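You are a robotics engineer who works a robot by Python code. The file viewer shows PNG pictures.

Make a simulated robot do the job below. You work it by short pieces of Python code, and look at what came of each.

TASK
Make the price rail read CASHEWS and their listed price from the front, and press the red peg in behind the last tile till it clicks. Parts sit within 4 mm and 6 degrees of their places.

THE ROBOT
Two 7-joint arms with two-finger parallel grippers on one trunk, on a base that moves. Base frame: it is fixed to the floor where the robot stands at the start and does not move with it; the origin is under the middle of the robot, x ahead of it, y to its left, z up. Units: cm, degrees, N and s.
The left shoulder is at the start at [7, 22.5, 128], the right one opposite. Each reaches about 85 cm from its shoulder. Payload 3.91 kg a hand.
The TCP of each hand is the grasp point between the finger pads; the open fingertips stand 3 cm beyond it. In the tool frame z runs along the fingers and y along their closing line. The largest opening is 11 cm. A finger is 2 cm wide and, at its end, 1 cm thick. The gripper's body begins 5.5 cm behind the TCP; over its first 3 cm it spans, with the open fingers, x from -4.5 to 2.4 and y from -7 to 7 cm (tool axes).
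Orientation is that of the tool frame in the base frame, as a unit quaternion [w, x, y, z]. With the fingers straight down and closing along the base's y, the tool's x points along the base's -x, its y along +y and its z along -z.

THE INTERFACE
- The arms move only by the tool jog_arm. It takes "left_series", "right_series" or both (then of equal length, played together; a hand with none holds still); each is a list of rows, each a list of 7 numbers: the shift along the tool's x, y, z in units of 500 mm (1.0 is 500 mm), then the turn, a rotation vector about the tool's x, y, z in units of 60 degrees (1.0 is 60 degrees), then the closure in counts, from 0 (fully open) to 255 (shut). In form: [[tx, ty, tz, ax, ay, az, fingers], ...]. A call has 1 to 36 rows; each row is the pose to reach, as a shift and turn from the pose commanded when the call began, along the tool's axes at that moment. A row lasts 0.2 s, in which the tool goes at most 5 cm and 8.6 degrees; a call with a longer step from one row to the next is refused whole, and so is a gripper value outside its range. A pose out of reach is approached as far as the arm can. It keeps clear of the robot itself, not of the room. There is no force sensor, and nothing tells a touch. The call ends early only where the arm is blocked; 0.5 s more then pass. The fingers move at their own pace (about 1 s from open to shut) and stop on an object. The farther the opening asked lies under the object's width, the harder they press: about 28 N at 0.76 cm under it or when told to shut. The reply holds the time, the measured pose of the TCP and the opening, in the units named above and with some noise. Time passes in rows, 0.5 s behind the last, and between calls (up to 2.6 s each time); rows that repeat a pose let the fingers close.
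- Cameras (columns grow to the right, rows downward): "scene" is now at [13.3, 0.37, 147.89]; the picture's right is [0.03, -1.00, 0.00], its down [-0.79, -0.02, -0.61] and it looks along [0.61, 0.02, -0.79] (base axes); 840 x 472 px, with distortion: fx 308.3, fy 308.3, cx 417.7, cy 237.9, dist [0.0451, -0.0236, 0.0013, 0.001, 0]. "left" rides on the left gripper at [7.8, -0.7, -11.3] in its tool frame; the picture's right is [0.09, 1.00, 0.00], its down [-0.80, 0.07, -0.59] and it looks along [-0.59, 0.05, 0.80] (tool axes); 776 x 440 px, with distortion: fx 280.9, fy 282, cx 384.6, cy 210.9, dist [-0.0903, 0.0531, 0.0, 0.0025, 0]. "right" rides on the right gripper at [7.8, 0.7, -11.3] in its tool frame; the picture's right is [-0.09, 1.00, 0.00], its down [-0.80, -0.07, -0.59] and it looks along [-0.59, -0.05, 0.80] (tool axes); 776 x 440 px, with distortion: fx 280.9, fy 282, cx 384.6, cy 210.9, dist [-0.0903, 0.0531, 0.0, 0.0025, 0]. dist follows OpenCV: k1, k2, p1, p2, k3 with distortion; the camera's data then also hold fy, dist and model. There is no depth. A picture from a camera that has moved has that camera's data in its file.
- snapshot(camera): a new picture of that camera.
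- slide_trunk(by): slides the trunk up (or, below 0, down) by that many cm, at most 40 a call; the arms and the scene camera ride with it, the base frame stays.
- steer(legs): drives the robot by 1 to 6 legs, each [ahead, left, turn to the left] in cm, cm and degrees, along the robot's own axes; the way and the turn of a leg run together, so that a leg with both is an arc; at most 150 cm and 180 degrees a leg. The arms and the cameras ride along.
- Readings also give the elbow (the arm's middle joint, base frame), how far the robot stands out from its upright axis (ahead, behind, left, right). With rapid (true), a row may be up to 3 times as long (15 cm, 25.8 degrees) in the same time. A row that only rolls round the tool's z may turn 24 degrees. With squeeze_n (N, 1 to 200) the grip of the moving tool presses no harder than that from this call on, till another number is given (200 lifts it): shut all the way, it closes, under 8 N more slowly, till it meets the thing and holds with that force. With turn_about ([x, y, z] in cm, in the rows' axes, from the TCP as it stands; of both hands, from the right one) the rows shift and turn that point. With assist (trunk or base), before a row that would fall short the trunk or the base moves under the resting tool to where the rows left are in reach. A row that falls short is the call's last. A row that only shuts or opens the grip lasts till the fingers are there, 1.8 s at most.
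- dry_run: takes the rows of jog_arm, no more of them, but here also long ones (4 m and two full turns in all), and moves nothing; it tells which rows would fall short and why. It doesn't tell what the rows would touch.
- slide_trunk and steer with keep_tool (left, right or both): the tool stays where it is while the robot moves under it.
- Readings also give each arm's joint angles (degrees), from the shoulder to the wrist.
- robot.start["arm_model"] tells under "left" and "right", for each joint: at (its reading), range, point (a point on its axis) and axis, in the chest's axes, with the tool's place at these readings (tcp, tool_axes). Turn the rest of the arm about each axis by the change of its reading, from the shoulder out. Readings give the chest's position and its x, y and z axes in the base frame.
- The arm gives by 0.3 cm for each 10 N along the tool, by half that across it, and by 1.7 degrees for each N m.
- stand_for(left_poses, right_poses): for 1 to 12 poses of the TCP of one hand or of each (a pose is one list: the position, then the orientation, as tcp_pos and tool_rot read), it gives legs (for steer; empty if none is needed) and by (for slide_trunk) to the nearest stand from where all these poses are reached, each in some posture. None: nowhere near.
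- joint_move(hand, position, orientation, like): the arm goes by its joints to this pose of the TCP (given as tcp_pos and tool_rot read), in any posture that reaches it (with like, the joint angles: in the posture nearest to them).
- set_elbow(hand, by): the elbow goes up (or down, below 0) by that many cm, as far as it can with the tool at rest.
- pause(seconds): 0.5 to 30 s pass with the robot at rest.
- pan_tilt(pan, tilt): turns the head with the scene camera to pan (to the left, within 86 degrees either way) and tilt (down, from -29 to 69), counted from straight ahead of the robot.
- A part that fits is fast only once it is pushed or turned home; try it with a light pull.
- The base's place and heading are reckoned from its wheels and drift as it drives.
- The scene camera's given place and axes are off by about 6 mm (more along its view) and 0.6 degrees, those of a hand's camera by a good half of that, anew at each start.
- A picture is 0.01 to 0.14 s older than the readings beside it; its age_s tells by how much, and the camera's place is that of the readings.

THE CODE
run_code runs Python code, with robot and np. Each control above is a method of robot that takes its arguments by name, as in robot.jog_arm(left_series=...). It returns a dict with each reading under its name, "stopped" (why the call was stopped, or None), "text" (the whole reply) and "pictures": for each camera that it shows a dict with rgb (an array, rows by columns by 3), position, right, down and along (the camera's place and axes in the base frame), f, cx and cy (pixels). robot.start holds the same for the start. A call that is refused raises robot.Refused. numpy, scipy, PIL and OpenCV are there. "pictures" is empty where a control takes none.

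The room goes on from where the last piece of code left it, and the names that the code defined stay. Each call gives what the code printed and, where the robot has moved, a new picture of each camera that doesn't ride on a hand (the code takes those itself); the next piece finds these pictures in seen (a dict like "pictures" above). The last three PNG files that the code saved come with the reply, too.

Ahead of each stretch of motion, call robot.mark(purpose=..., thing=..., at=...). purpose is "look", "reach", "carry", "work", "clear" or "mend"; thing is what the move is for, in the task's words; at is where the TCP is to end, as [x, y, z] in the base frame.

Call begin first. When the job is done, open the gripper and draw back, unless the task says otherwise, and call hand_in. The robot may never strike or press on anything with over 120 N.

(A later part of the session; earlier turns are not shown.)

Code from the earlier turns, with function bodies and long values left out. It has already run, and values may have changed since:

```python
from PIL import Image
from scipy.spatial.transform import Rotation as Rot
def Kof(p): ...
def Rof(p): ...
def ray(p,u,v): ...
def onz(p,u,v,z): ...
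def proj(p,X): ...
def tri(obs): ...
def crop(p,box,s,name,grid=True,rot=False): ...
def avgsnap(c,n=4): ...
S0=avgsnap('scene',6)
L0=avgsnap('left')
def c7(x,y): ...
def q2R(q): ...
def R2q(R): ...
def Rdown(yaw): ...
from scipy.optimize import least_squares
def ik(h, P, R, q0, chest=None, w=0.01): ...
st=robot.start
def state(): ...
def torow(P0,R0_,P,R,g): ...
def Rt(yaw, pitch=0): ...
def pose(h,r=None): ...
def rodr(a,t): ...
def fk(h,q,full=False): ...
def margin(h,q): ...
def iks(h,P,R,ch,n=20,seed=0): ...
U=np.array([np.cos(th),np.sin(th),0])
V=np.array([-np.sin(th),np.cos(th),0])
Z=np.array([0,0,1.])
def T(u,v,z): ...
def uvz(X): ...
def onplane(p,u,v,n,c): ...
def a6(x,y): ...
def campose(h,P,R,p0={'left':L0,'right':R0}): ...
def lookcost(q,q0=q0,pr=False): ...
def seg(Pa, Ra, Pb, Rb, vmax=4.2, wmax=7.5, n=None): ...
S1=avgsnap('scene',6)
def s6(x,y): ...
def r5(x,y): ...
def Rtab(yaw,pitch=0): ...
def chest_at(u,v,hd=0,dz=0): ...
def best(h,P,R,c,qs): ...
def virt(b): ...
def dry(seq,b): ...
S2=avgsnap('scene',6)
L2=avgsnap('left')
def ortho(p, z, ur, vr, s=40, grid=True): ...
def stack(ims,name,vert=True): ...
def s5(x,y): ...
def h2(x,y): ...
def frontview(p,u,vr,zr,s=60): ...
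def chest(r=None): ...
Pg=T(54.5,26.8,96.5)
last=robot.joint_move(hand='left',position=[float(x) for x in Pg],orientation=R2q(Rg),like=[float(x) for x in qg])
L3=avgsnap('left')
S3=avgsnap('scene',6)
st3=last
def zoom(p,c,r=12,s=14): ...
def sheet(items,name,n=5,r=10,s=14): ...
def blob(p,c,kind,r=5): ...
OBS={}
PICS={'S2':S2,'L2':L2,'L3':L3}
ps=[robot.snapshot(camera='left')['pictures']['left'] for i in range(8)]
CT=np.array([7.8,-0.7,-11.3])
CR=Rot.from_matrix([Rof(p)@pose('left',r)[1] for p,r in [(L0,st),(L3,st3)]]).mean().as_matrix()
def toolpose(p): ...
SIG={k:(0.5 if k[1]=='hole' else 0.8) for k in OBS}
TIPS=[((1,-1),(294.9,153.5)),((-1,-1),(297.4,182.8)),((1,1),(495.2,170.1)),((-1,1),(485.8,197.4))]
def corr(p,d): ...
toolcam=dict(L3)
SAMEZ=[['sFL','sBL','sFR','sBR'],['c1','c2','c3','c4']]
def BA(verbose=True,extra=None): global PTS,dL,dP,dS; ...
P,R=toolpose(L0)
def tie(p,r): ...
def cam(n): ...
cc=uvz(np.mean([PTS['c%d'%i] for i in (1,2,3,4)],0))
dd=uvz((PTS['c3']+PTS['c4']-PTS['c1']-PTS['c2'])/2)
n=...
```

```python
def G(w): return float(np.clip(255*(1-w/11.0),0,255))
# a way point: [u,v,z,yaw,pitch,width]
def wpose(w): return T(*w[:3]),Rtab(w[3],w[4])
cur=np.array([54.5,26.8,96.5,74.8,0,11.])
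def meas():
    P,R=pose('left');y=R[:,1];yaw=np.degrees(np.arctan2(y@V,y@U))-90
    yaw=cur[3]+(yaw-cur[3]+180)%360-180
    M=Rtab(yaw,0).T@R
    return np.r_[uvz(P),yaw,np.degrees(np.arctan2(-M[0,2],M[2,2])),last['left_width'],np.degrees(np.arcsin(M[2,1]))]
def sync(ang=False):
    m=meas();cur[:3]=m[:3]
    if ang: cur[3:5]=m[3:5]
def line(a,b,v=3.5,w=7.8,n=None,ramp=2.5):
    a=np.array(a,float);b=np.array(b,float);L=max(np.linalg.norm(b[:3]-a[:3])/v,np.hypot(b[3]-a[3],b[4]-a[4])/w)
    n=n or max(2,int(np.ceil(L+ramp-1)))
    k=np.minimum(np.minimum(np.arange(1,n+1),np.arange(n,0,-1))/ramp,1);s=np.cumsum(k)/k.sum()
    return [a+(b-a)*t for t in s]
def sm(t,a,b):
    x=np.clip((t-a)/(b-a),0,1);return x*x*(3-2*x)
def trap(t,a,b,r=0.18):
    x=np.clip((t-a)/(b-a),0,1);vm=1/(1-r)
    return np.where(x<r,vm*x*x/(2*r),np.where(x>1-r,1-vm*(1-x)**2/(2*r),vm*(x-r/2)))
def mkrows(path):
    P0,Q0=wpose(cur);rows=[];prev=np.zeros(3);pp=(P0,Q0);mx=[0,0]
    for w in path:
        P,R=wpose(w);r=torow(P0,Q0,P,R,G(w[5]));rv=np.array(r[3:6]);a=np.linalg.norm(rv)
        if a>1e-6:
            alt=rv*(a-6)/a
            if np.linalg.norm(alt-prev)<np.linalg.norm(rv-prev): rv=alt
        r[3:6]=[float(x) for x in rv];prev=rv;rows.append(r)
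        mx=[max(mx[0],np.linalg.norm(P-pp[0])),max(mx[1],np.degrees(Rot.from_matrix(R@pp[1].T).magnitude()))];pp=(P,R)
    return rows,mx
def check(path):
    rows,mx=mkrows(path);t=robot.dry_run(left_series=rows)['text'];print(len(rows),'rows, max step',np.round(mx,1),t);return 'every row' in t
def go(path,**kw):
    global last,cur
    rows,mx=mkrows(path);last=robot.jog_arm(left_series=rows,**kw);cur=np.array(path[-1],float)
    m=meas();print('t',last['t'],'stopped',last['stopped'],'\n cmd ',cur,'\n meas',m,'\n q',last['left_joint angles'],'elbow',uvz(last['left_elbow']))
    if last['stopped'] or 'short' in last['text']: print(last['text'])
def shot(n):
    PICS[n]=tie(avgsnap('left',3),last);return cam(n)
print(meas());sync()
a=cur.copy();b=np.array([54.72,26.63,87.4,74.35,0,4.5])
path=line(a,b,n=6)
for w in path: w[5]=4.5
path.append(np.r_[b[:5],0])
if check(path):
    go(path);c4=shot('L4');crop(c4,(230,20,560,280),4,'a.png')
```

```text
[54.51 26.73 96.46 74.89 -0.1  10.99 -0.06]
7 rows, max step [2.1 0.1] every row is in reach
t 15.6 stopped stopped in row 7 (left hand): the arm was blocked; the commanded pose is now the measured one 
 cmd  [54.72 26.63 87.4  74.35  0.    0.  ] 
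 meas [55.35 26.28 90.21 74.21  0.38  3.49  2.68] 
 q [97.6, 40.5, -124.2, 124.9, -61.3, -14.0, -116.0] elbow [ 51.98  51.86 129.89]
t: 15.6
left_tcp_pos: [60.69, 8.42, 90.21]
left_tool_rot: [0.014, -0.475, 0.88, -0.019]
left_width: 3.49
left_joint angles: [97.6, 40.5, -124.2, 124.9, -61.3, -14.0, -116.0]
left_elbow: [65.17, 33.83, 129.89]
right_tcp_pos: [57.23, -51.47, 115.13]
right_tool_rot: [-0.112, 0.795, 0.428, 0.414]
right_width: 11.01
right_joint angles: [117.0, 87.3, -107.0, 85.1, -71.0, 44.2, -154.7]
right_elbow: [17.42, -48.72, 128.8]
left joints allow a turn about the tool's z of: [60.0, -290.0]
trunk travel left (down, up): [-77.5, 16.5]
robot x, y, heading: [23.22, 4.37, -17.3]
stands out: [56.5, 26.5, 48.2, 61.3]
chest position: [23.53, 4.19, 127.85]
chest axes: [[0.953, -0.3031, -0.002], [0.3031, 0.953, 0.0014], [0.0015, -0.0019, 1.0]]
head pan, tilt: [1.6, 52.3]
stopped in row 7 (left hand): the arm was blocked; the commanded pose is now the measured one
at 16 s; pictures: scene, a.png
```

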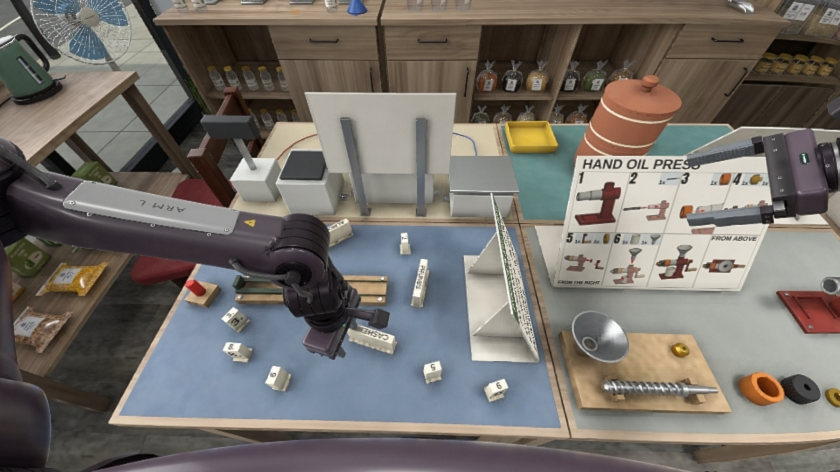

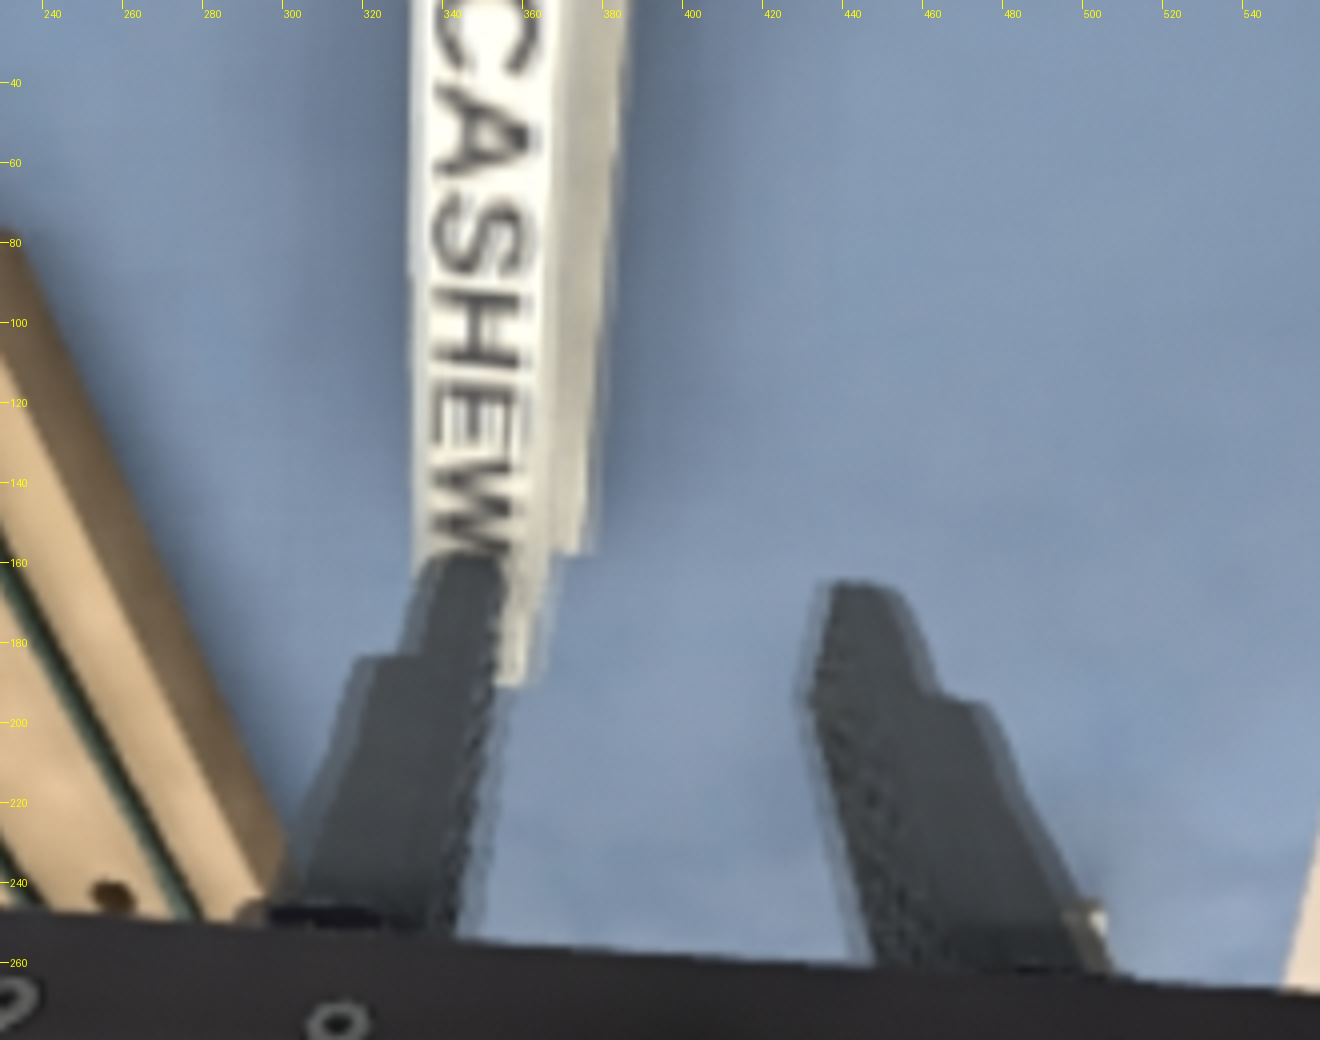

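```python
p=robot.snapshot(camera='left')['pictures']['left'];print(uvz(toolpose(p)[0]),toolpose(p)[1][:,2])
S4=avgsnap('scene',4);PICS['S4']=S4
crop(p,(0,0,776,440),2,'a.png')
crop(S3,(270,290,430,400),6,'b1.png');crop(S4,(270,290,430,400),6,'b2.png')
stack([Image.open('b1.png'),Image.open('b2.png')],'b.png',False)
stack([ortho(cam('S2'),87.3,(42,84),(-8,66),20),ortho(cam('S4'),87.3,(42,84),(-8,66),20)],'c.png')
```

```text
[55.4  26.26 90.17] [ 0.04 -0.02 -1.  ]
at 16 s; pictures: b2.png, b.png, c.png
```

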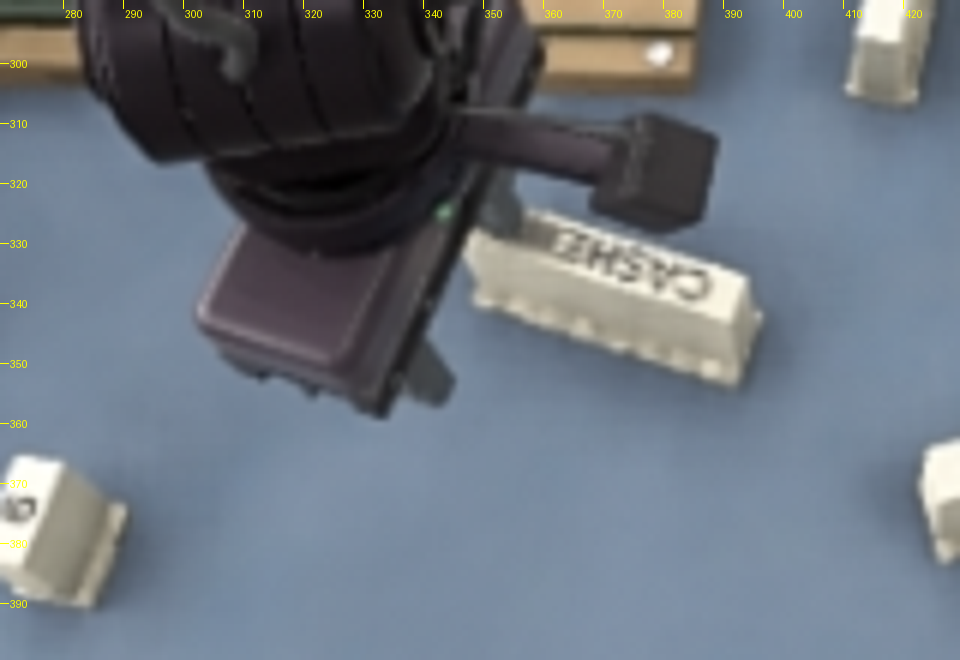

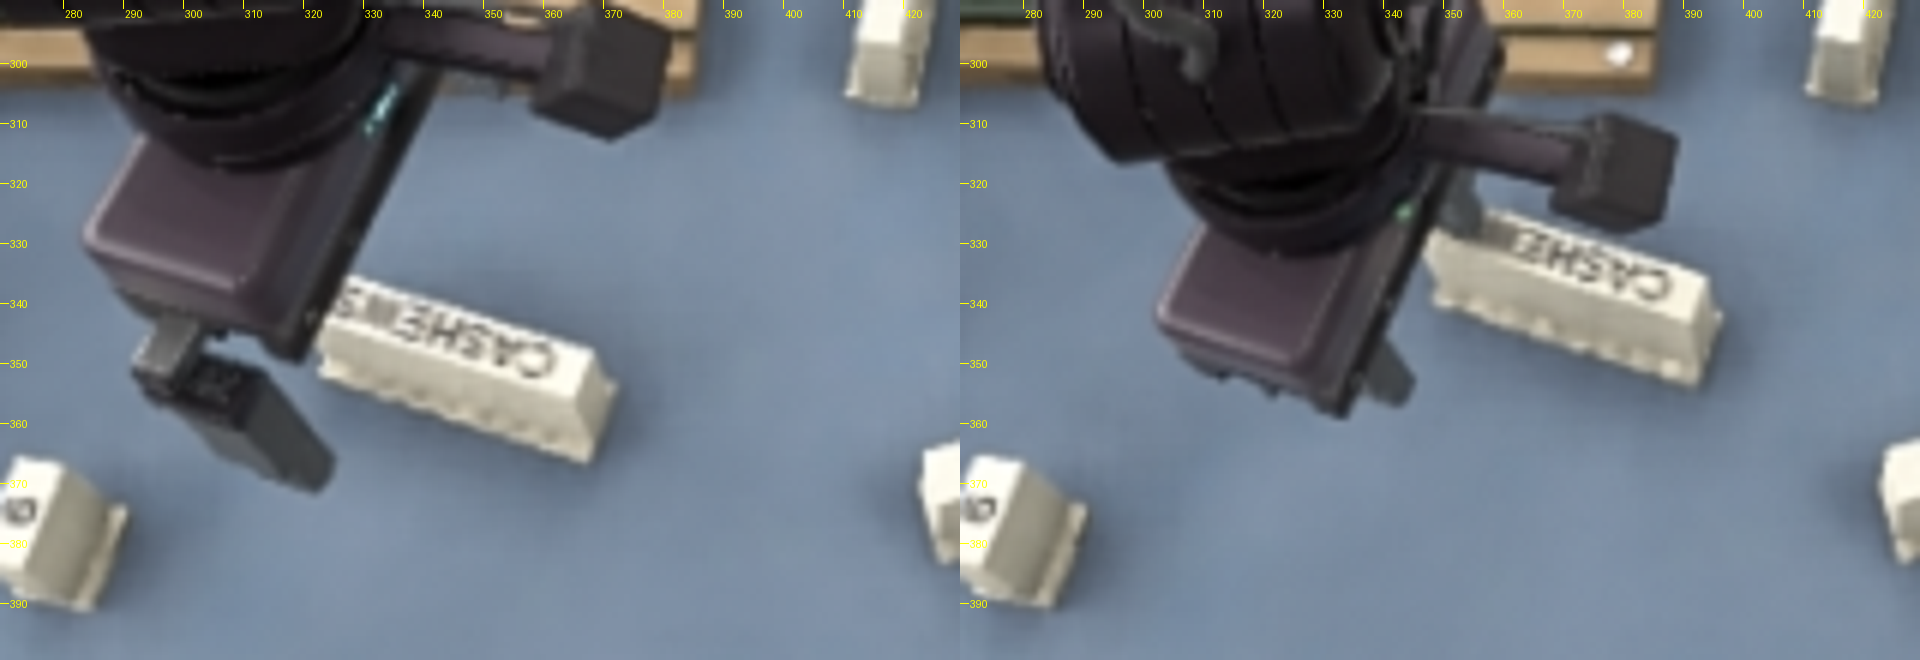

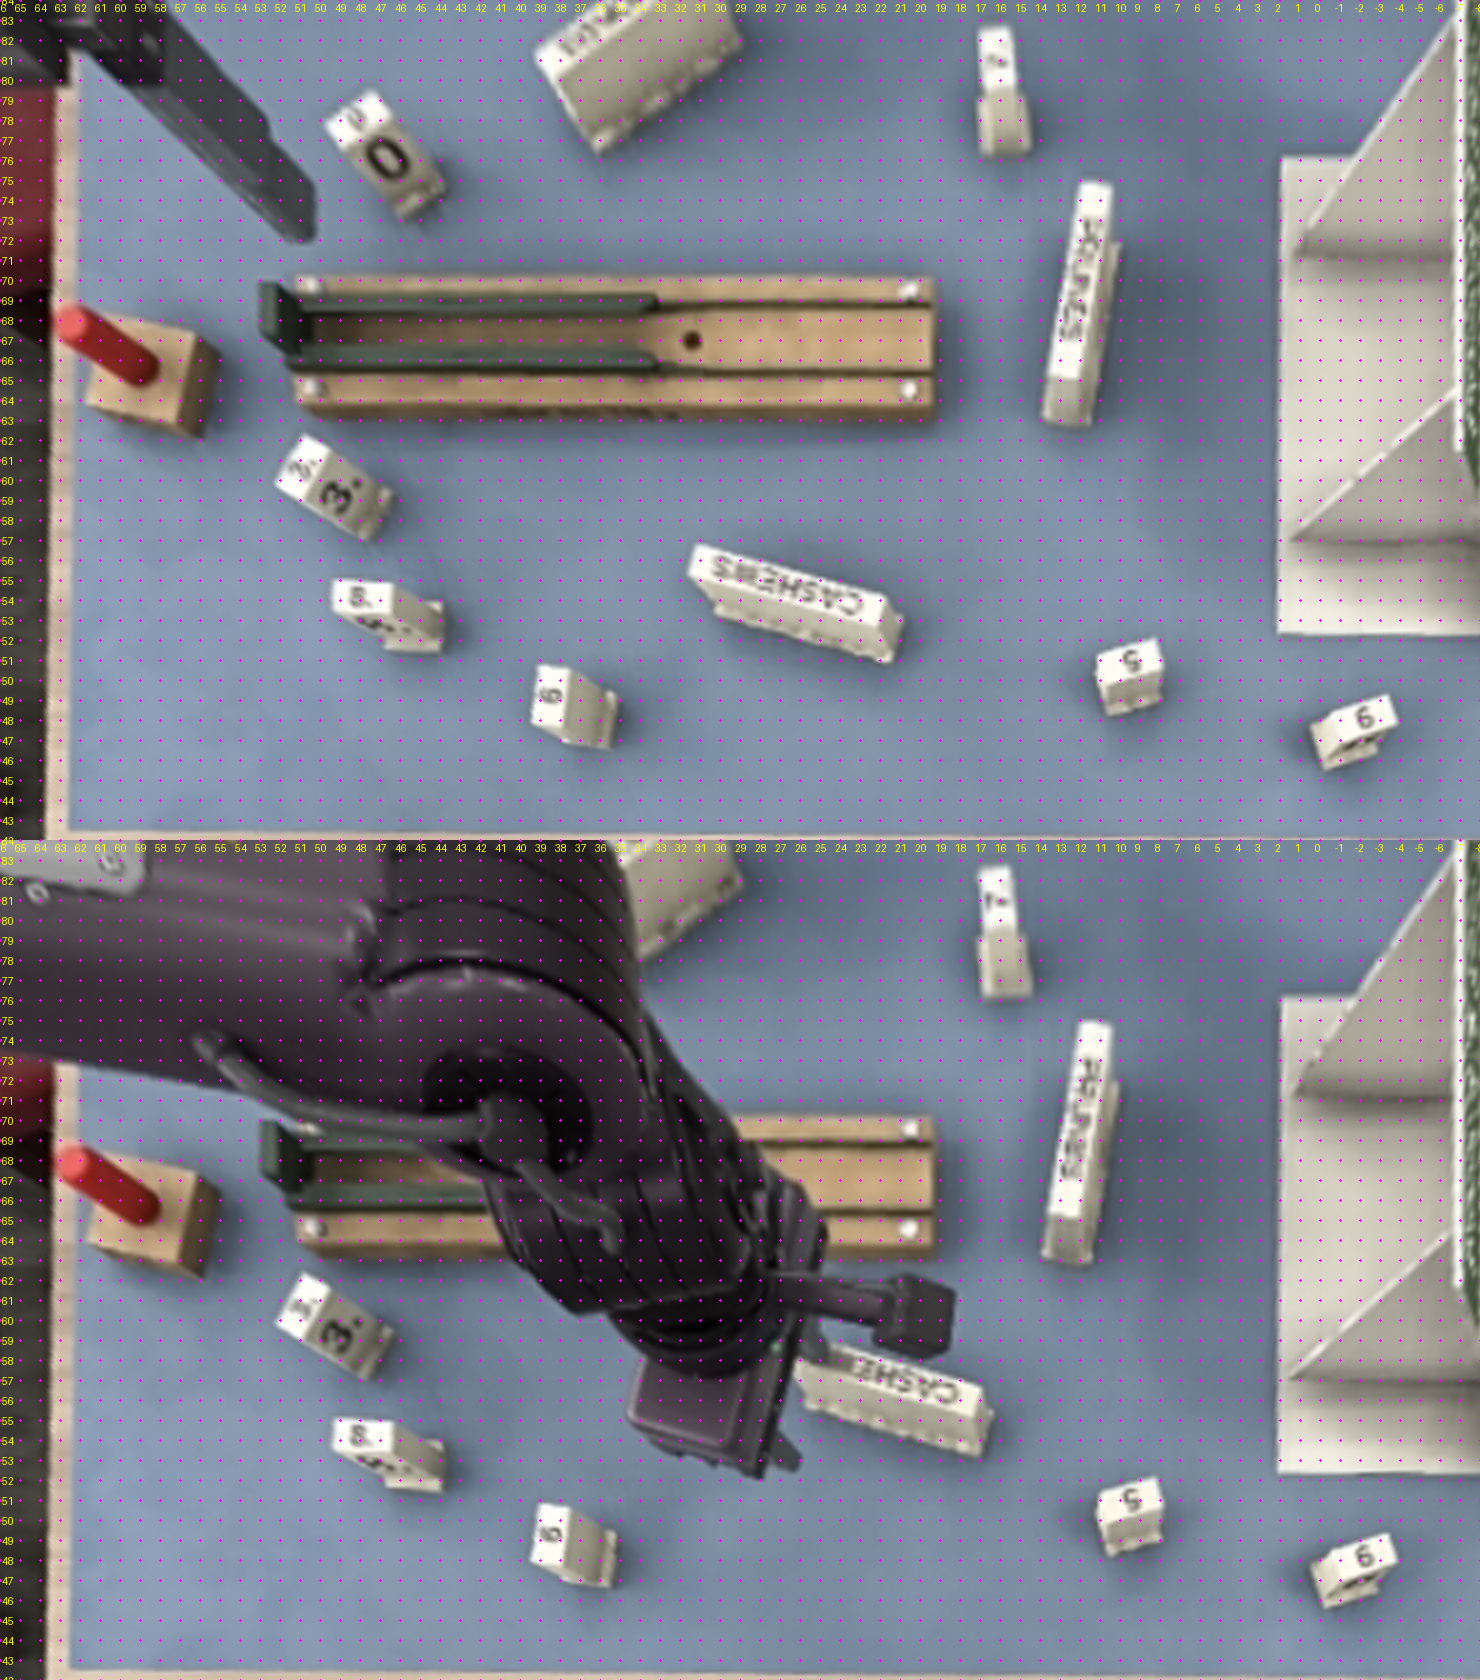

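```python
BASE=None
def mkrows(path):
    P0,Q0=BASE if BASE is not None else wpose(cur);rows=[];prev=np.zeros(3);pp=(P0,Q0);mx=[0,0]
    for w in path:
        P,R=wpose(w);r=torow(P0,Q0,P,R,G(w[5]));rv=np.array(r[3:6]);a=np.linalg.norm(rv)
        if a>1e-6:
            alt=rv*(a-6)/a
            if np.linalg.norm(alt-prev)<np.linalg.norm(rv-prev): rv=alt
        r[3:6]=[float(x) for x in rv];prev=rv;rows.append(r)
        mx=[max(mx[0],np.linalg.norm(P-pp[0])),max(mx[1],np.degrees(Rot.from_matrix(R@pp[1].T).magnitude()))];pp=(P,R)
    return rows,mx
def go(path,**kw):
    global last,cur,BASE
    rows,mx=mkrows(path);last=robot.jog_arm(left_series=rows,**kw);cur=np.array(path[-1],float);BASE=None
    m=meas();print('t',last['t'],'stopped',last['stopped'],'\n cmd ',cur,'\n meas',m,'\n q',last['left_joint angles'],'elbow',uvz(last['left_elbow']))
    if last['stopped'] or 'short' in last['text']: print(last['text']);BASE=pose('left')
PICS['L4']=tie(p,last);c4=cam('L4')
tc=corr(toolcam,dL)
print('finger gap now',[onplane(tc,*xy,Z,2.97) for xy in [(354,158),(437,164)]])
BASE=pose('left')
path=[np.array(w) for w in [[55.35,26.28,90.9,74.3,0,3.7],[55.35,26.28,91.8,74.3,0,3.7],[55.7,25.2,92.3,74.9,0,5.5],[56.3,23.3,92.3,75.8,0,5.5],[56.7,22.2,92.0,76.4,0,5.5],[56.85,21.7,91.8,76.7,0,5.5]]]
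robot.mark(purpose='mend',thing='CASHEWS tile',at=[float(x) for x in T(56.85,21.7,87.4)])
if check(path):
    go(path);c5=shot('L5');crop(c5,(230,0,560,260),4,'a.png');ortho(c5,87.3,(50,64),(13,33),60).save('b.png')
```

```text
finger gap now [array([ 0.91, -2.31,  2.97]), array([0.96, 2.2 , 2.97])]
6 rows, max step [2.  2.7] every row is in reach
t 18.2 stopped None 
 cmd  [56.85 21.7  91.8  76.7   0.    5.5 ] 
 meas [56.91 21.74 91.83 76.58  0.16  5.52 -0.04] 
 q [97.5, 31.4, -118.4, 119.6, -65.4, -6.2, -108.0] elbow [ 54.53  47.88 130.34]
at 18 s; pictures: scene, a.png, b.png
```

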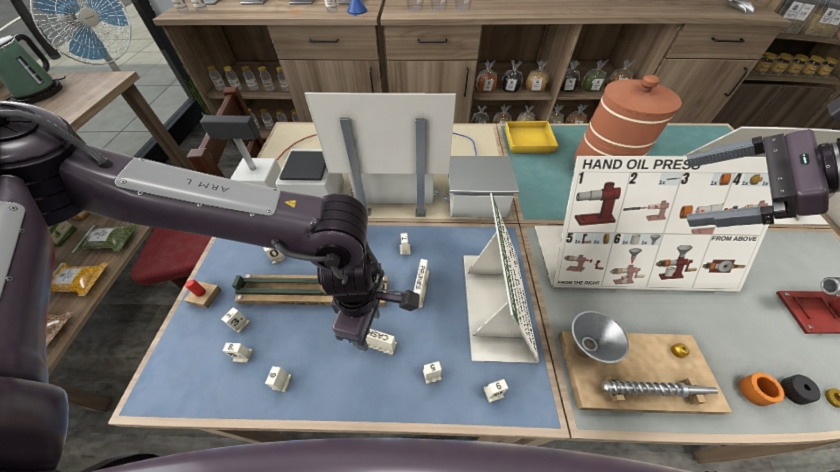

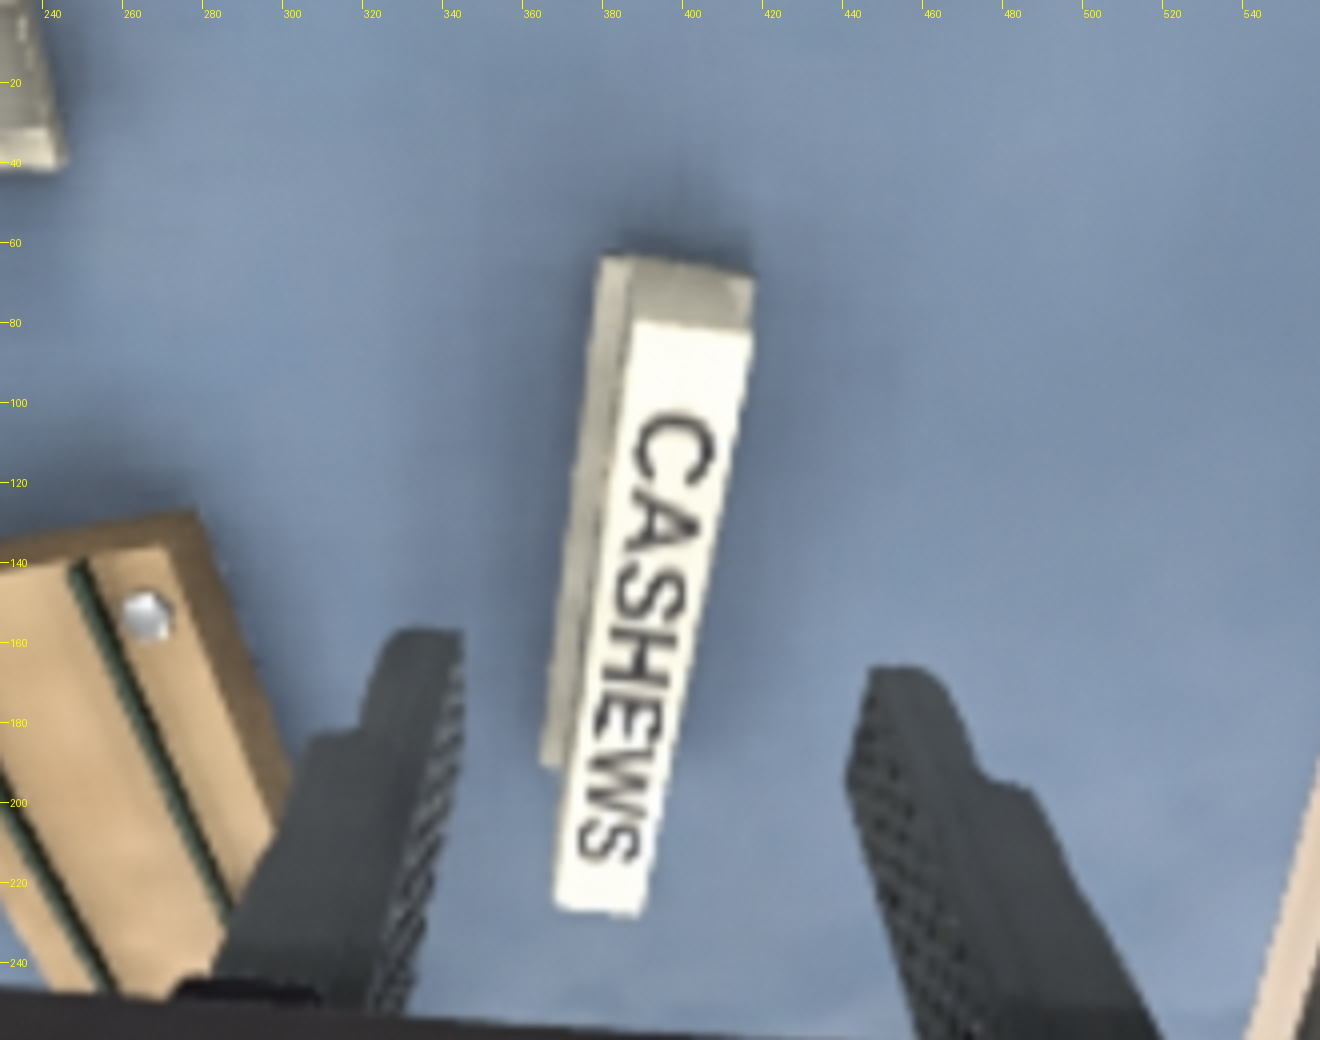

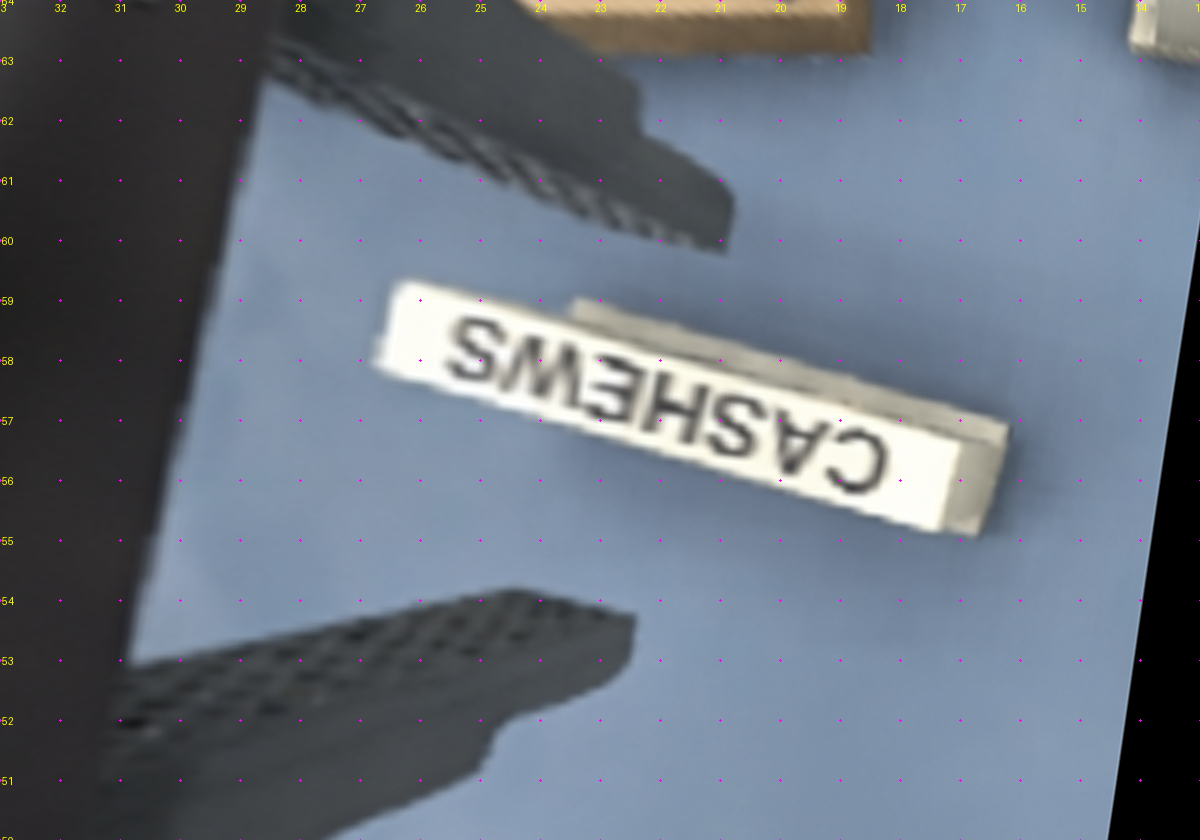

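```python
OBS['L5','sFR']=blob(c5,(266.3,153),'screw',9)
sync()
b=np.array([57.25,21.88,87.4,73.9,0,5.5]);path=line(cur,b,n=4);path.append(np.r_[b[:5],0])
robot.mark(purpose='reach',thing='CASHEWS tile',at=[float(x) for x in T(*b[:3])])
go(path);c6=shot('L6');crop(c6,(230,0,560,260),4,'a.png')
```

```text
t 20.5 stopped None 
 cmd  [57.25 21.88 87.4  73.9   0.    0.  ] 
 meas [57.07 22.   87.21 73.96 -0.09  1.56 -0.57] 
 q [93.0, 29.2, -123.0, 114.0, -59.8, -9.6, -114.6] elbow [ 55.11  46.93 128.12]
at 21 s; pictures: scene, a.png
```

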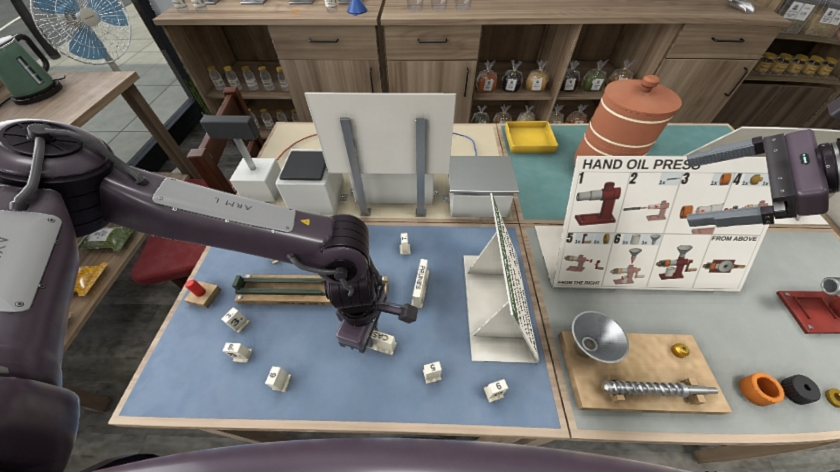

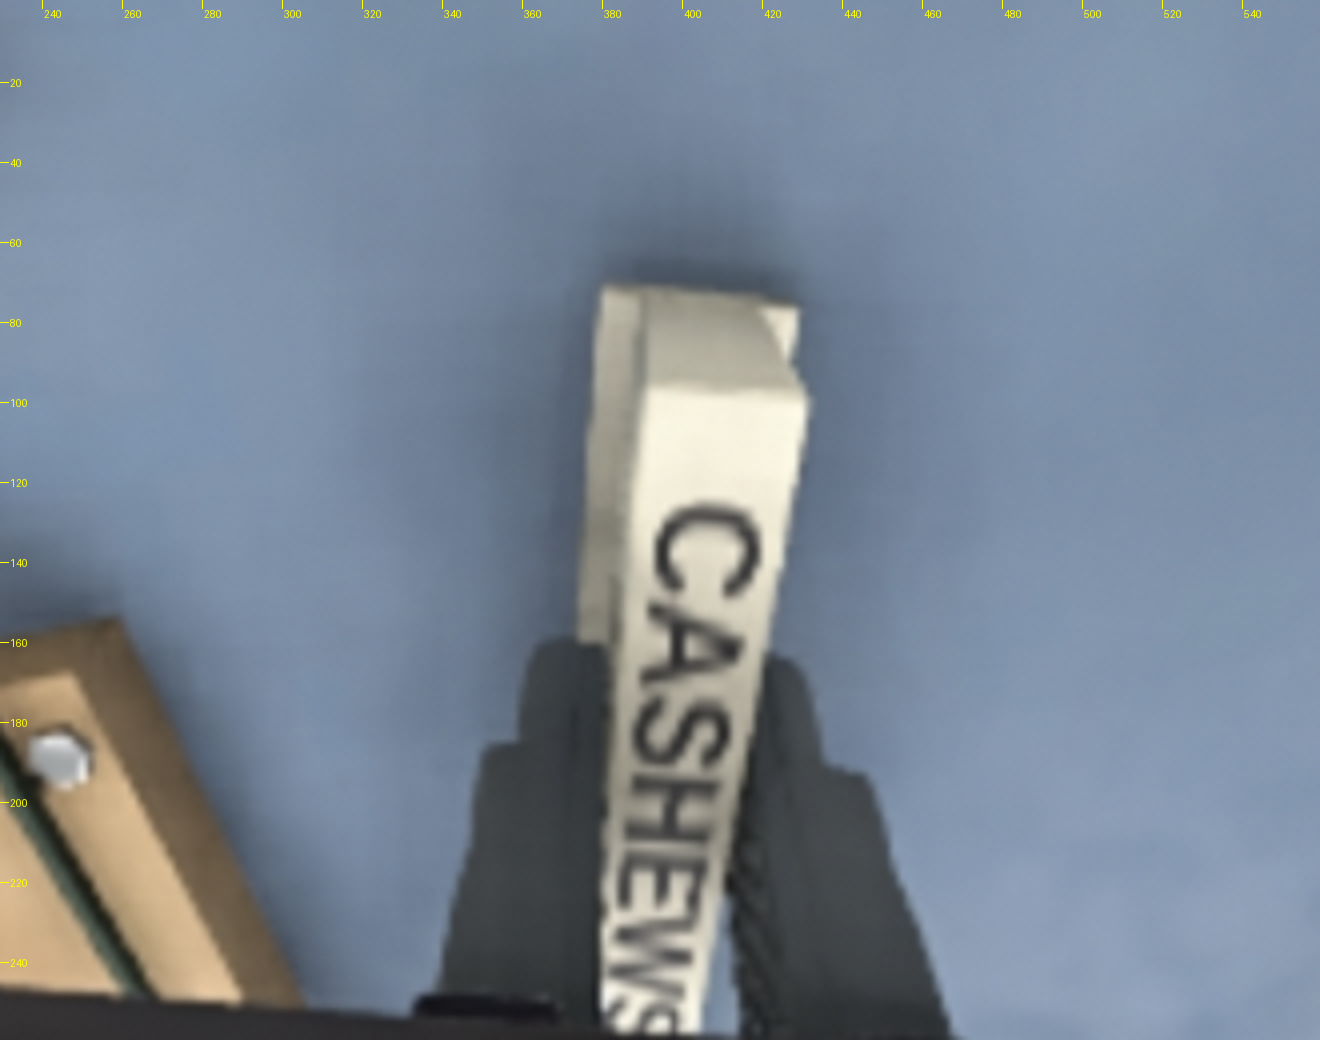

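```python
OBS['L6','sFR']=blob(c6,(244,189),'screw',11)
zg=meas()[2]
def transfer(a,b,zmax,n,t_move=(0.08,0.92),t_yaw=(0.05,1.0),t_up=0.2,t_dn=0.8,wfun=None):
    a=np.array(a,float);b=np.array(b,float);out=[]
    for i in range(1,n+1):
        t=i/n;w=a.copy();s=sm(t,*t_move);y=trap(t,*t_yaw,r=0.13)
        w[:2]=a[:2]+(b[:2]-a[:2])*s;w[3:5]=a[3:5]+(b[3:5]-a[3:5])*y
        w[2]=a[2]+(zmax-a[2])*sm(t,-0.03,t_up)+(b[2]-zmax)*sm(t,t_dn,1)
        w[5]=wfun(t) if wfun else b[5];out.append(w)
    return out
b=[68.9,26.0,90.1,270.4,0,0]
path=transfer(cur,b,92.3,29,t_move=(0.12,0.85),t_yaw=(0.04,1.0),t_up=0.16,t_dn=0.82)
robot.mark(purpose='carry',thing='CASHEWS tile',at=[float(x) for x in T(69.05,48,89.1)])
if check(path):
    go(path);c7_=shot('L7');crop(c7_,(230,0,560,260),4,'a.png');ortho(c7_,83.85,(63,75),(18,42),60).save('b.png')
```

```text
29 rows, max step [1.3 8.1] every row is in reach
t 26.6 stopped None 
 cmd  [ 68.9  26.   90.1 270.4   0.    0. ] 
 meas [ 69.01  25.99  89.99 270.09  -0.09   1.55   0.51] 
 q [85.8, 33.7, -106.4, 92.1, -71.5, -4.0, 58.6] elbow [ 53.65  48.66 125.73]
at 27 s; pictures: scene, a.png, b.png
```

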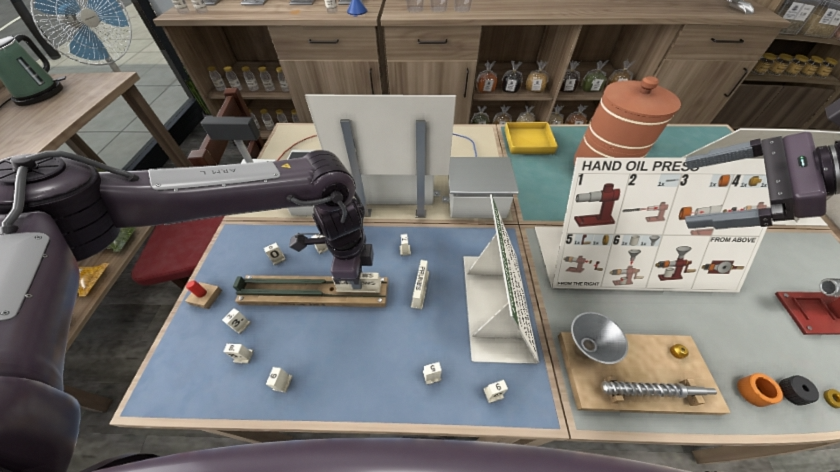

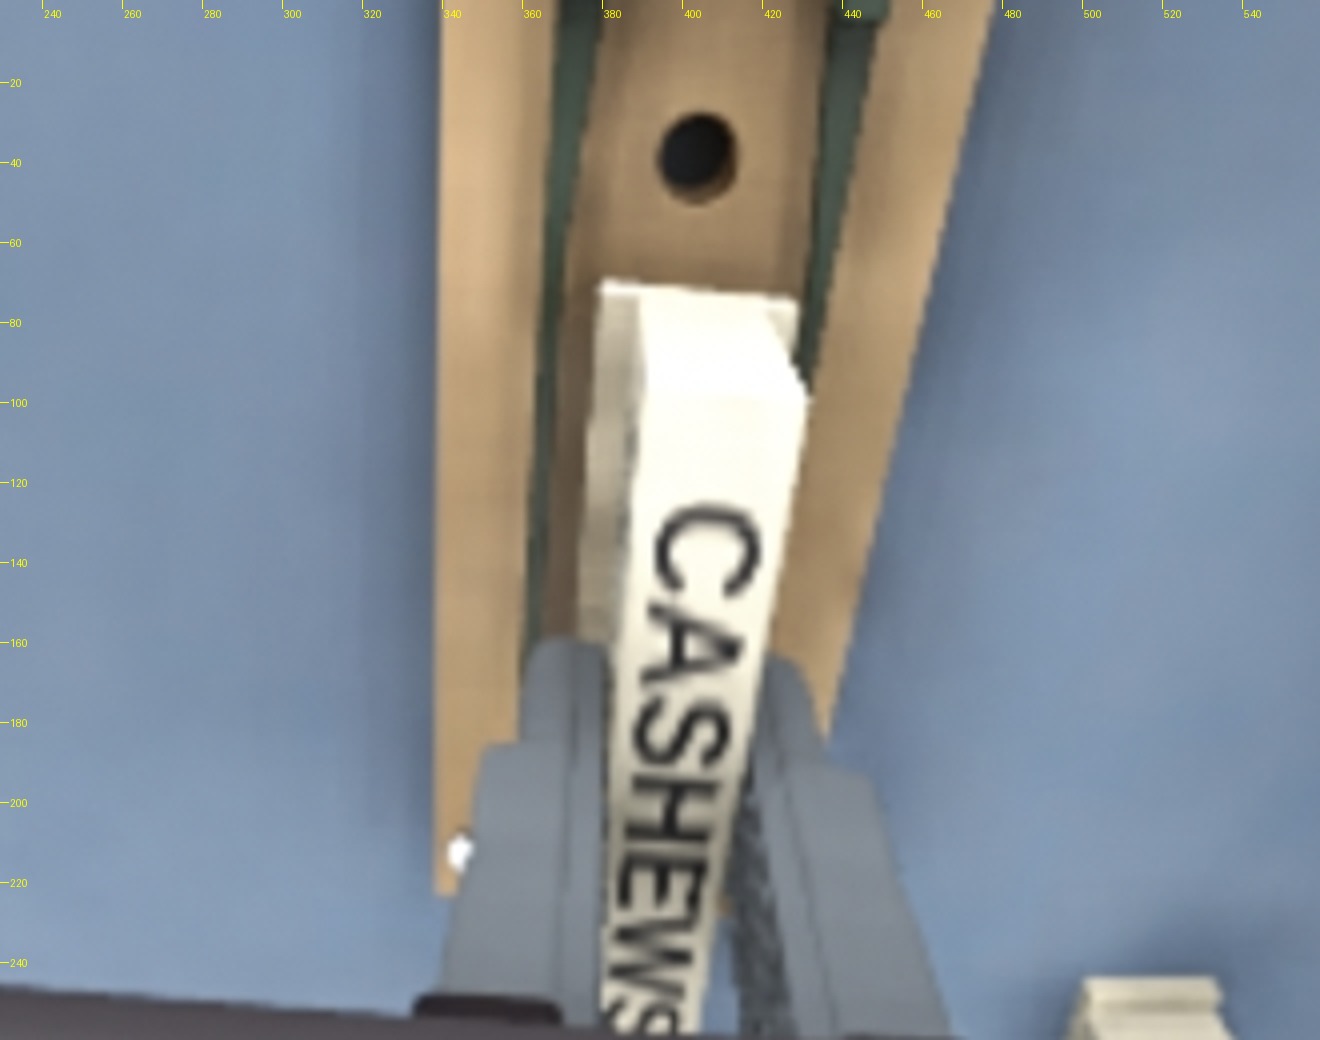

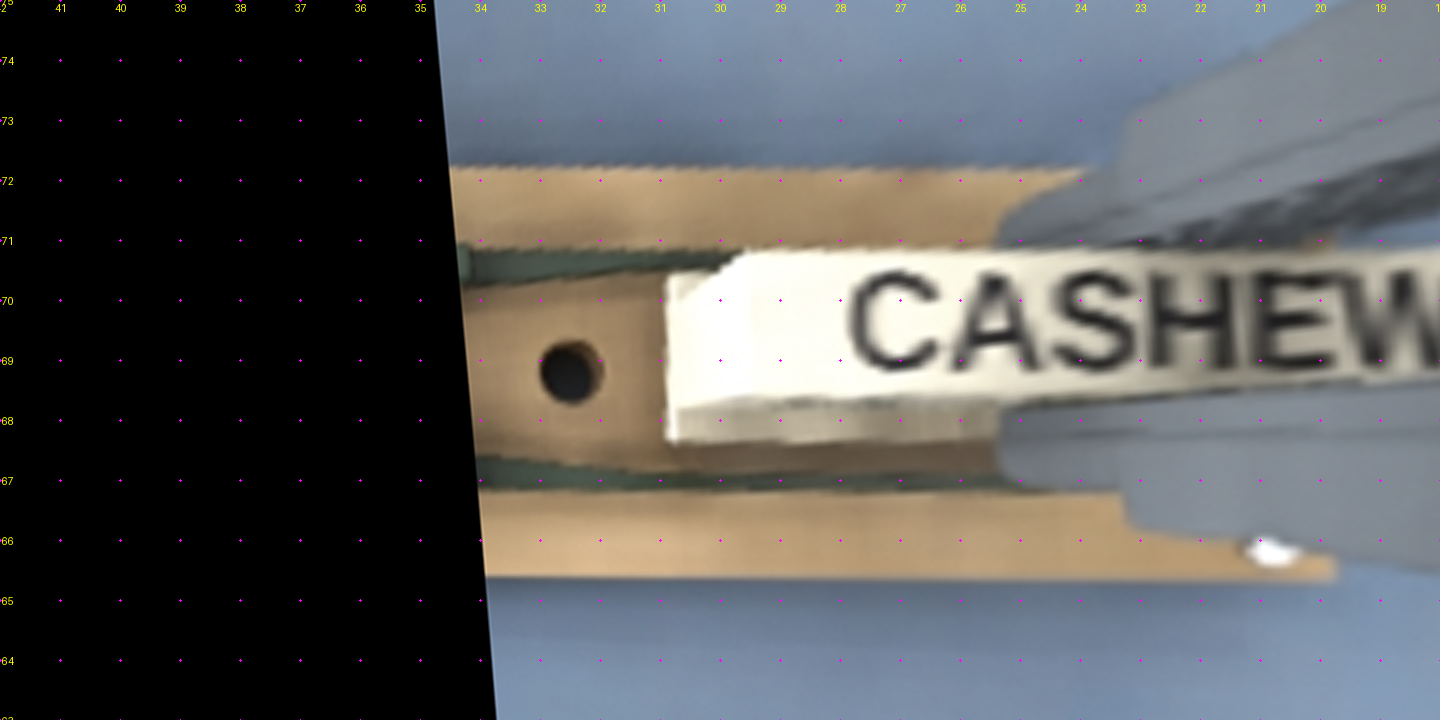

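```python
def h4(x,y): return (230+x/4-.5,y/4-.5)
OBS['L7','hole']=h4(698,158);OBS['L4','hole']=(257.5,243.0);SIG['L4','hole']=1.5
OBS['L5','bFR']=h4(166,546);OBS['L6','bFR']=h4(75,672);OBS['L7','bFR']=h4(434,894);OBS['L3','bFR']=h2(481,119)
OBS['L5','tFR']=h4(197,510);OBS['L6','tFR']=h4(121,615);OBS['L3','tFR']=h2(497,115)
OBS['L3','bBR']=h2(319,157)
OBS['L5','sFR']=(266.0,153.2);OBS['L6','sFR']=(244.2,188.8)
for k in [('L5','sFR'),('L6','sFR')]: SIG[k]=1.0
sheet([(PICS[k[0]],v) for k,v in OBS.items() if k[0] in('L4','L5','L6','L7') or k[1][0] in 'bt'],'a.png',n=4,r=13,s=12)
SAMEZ=[['sFL','sBL','sFR','sBR'],['c1','c2','c3','c4'],['hole','bFR','bBR']]
def extra(P): return np.r_[(P['bFR'][:2]-P['tFR'][:2])/0.02,(P['c1'][2]-87.25)/0.15]
BA(extra=extra)
```

```text
res ('L3', 'bFR') [-1.03  0.9 ]
  tip [0.02 0.38]
  tip [0.54 0.75]
  tip [-0.1   0.17]
  tip [-0.35  0.62]
cost 35.0 dL [-0.47 -0.17  0.46 -0.29  0.32  0.16] +- [0.06 0.07 0.06 0.18 0.18 0.17] 
dS [-0.37  0.02  0.7  -0.15 -0.09 -0.33] tip [0.92 2.98]
bBR [72.17 19.9  83.91] +- [0.11 0.07 0.12]
bFR [65.24 19.9  83.91] +- [0.05 0.04 0.11]
c1 [54.13 21.71 87.32] +- [0.05 0.06 0.11]
c2 [52.62 22.08 87.33] +- [0.06 0.07 0.12]
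c3 [56.76 31.12 87.34] +- [0.07 0.07 0.11]
c4 [55.3  31.58 87.33] +- [0.08 0.1  0.12]
hole [68.78 32.56 83.9 ] +- [0.05 0.05 0.11]
sBL [71.76 52.53 84.03] +- [0.18 0.14 0.15]
sBR [71.49 21.1  84.02] +- [0.11 0.07 0.15]
sFL [66.28 52.53 84.03] +- [0.16 0.13 0.15]
sFR [66.09 21.11 84.03] +- [0.08 0.05 0.14]
tFR [65.24 19.9  82.11] +- [0.05 0.04 0.13]
at 27 s; pictures: a.png
```

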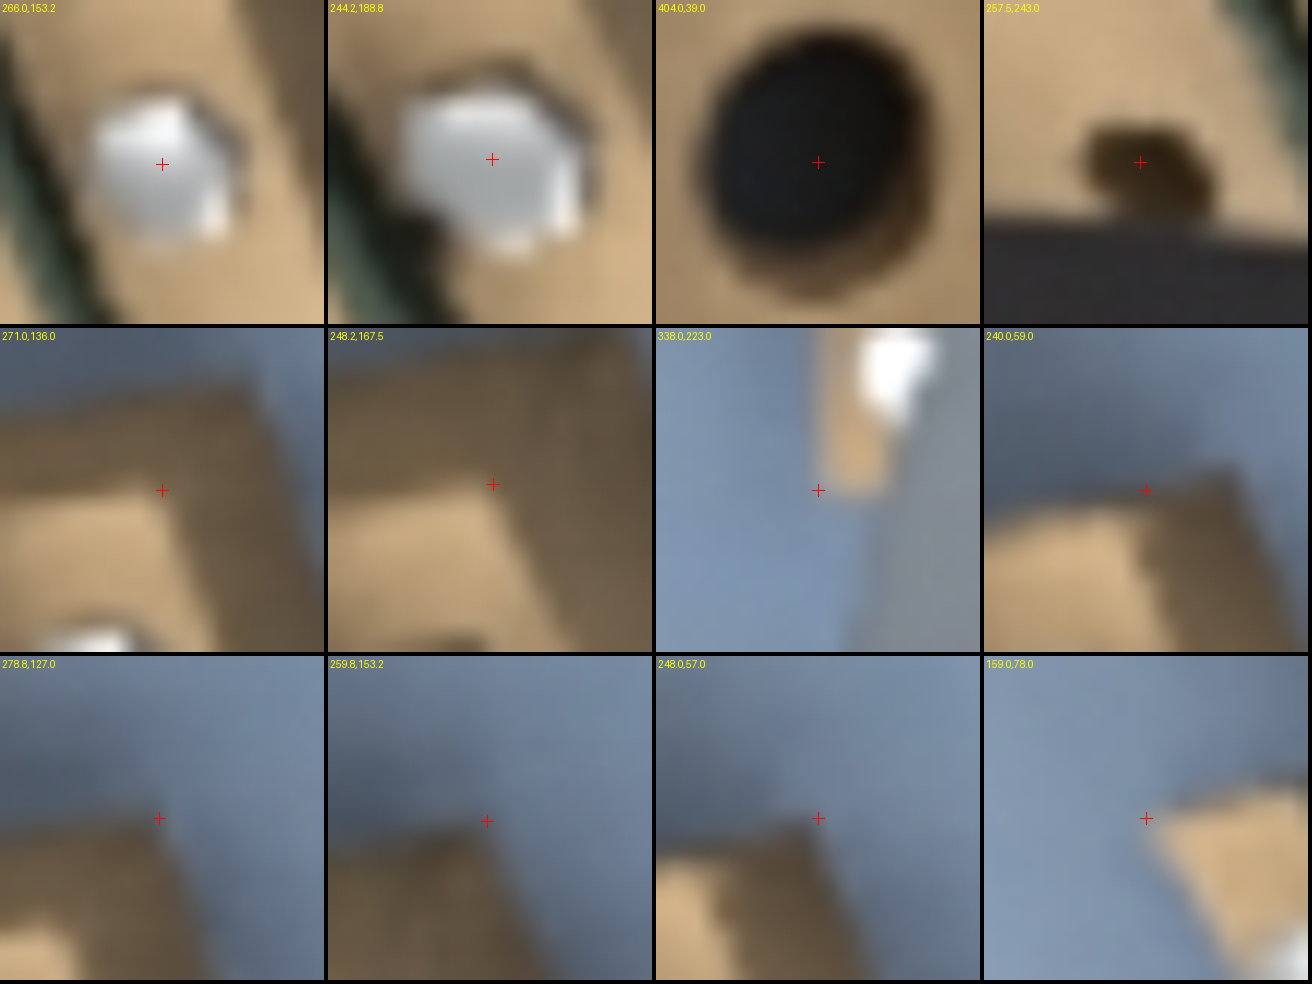

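```python
def uline(v): return 68.78+0.008*(v-32.5)
sync(True)
path=[np.array([uline(v),v,z,270.4,0,0]) for v,z in [(26.0,89.75),(26.0,89.35),(26.1,89.08),(26.7,89.0),(27.7,89.0),(28.5,89.0),(28.8,89.0)]]
go(path);c8=shot('L8');crop(c8,(300,0,500,170),6,'a.png');ortho(c8,84.2,(63,75),(24,40),80).save('b.png')
```

```text
t 28.3 stopped None 
 cmd  [ 68.75  28.8   89.   270.4    0.     0.  ] 
 meas [ 68.67  28.73  89.27 270.51  -0.02   1.55  -0.16] 
 q [85.2, 38.2, -107.0, 93.8, -70.1, -5.3, 55.9] elbow [ 52.68  50.61 125.61]
at 28 s; pictures: scene, a.png, b.png
```

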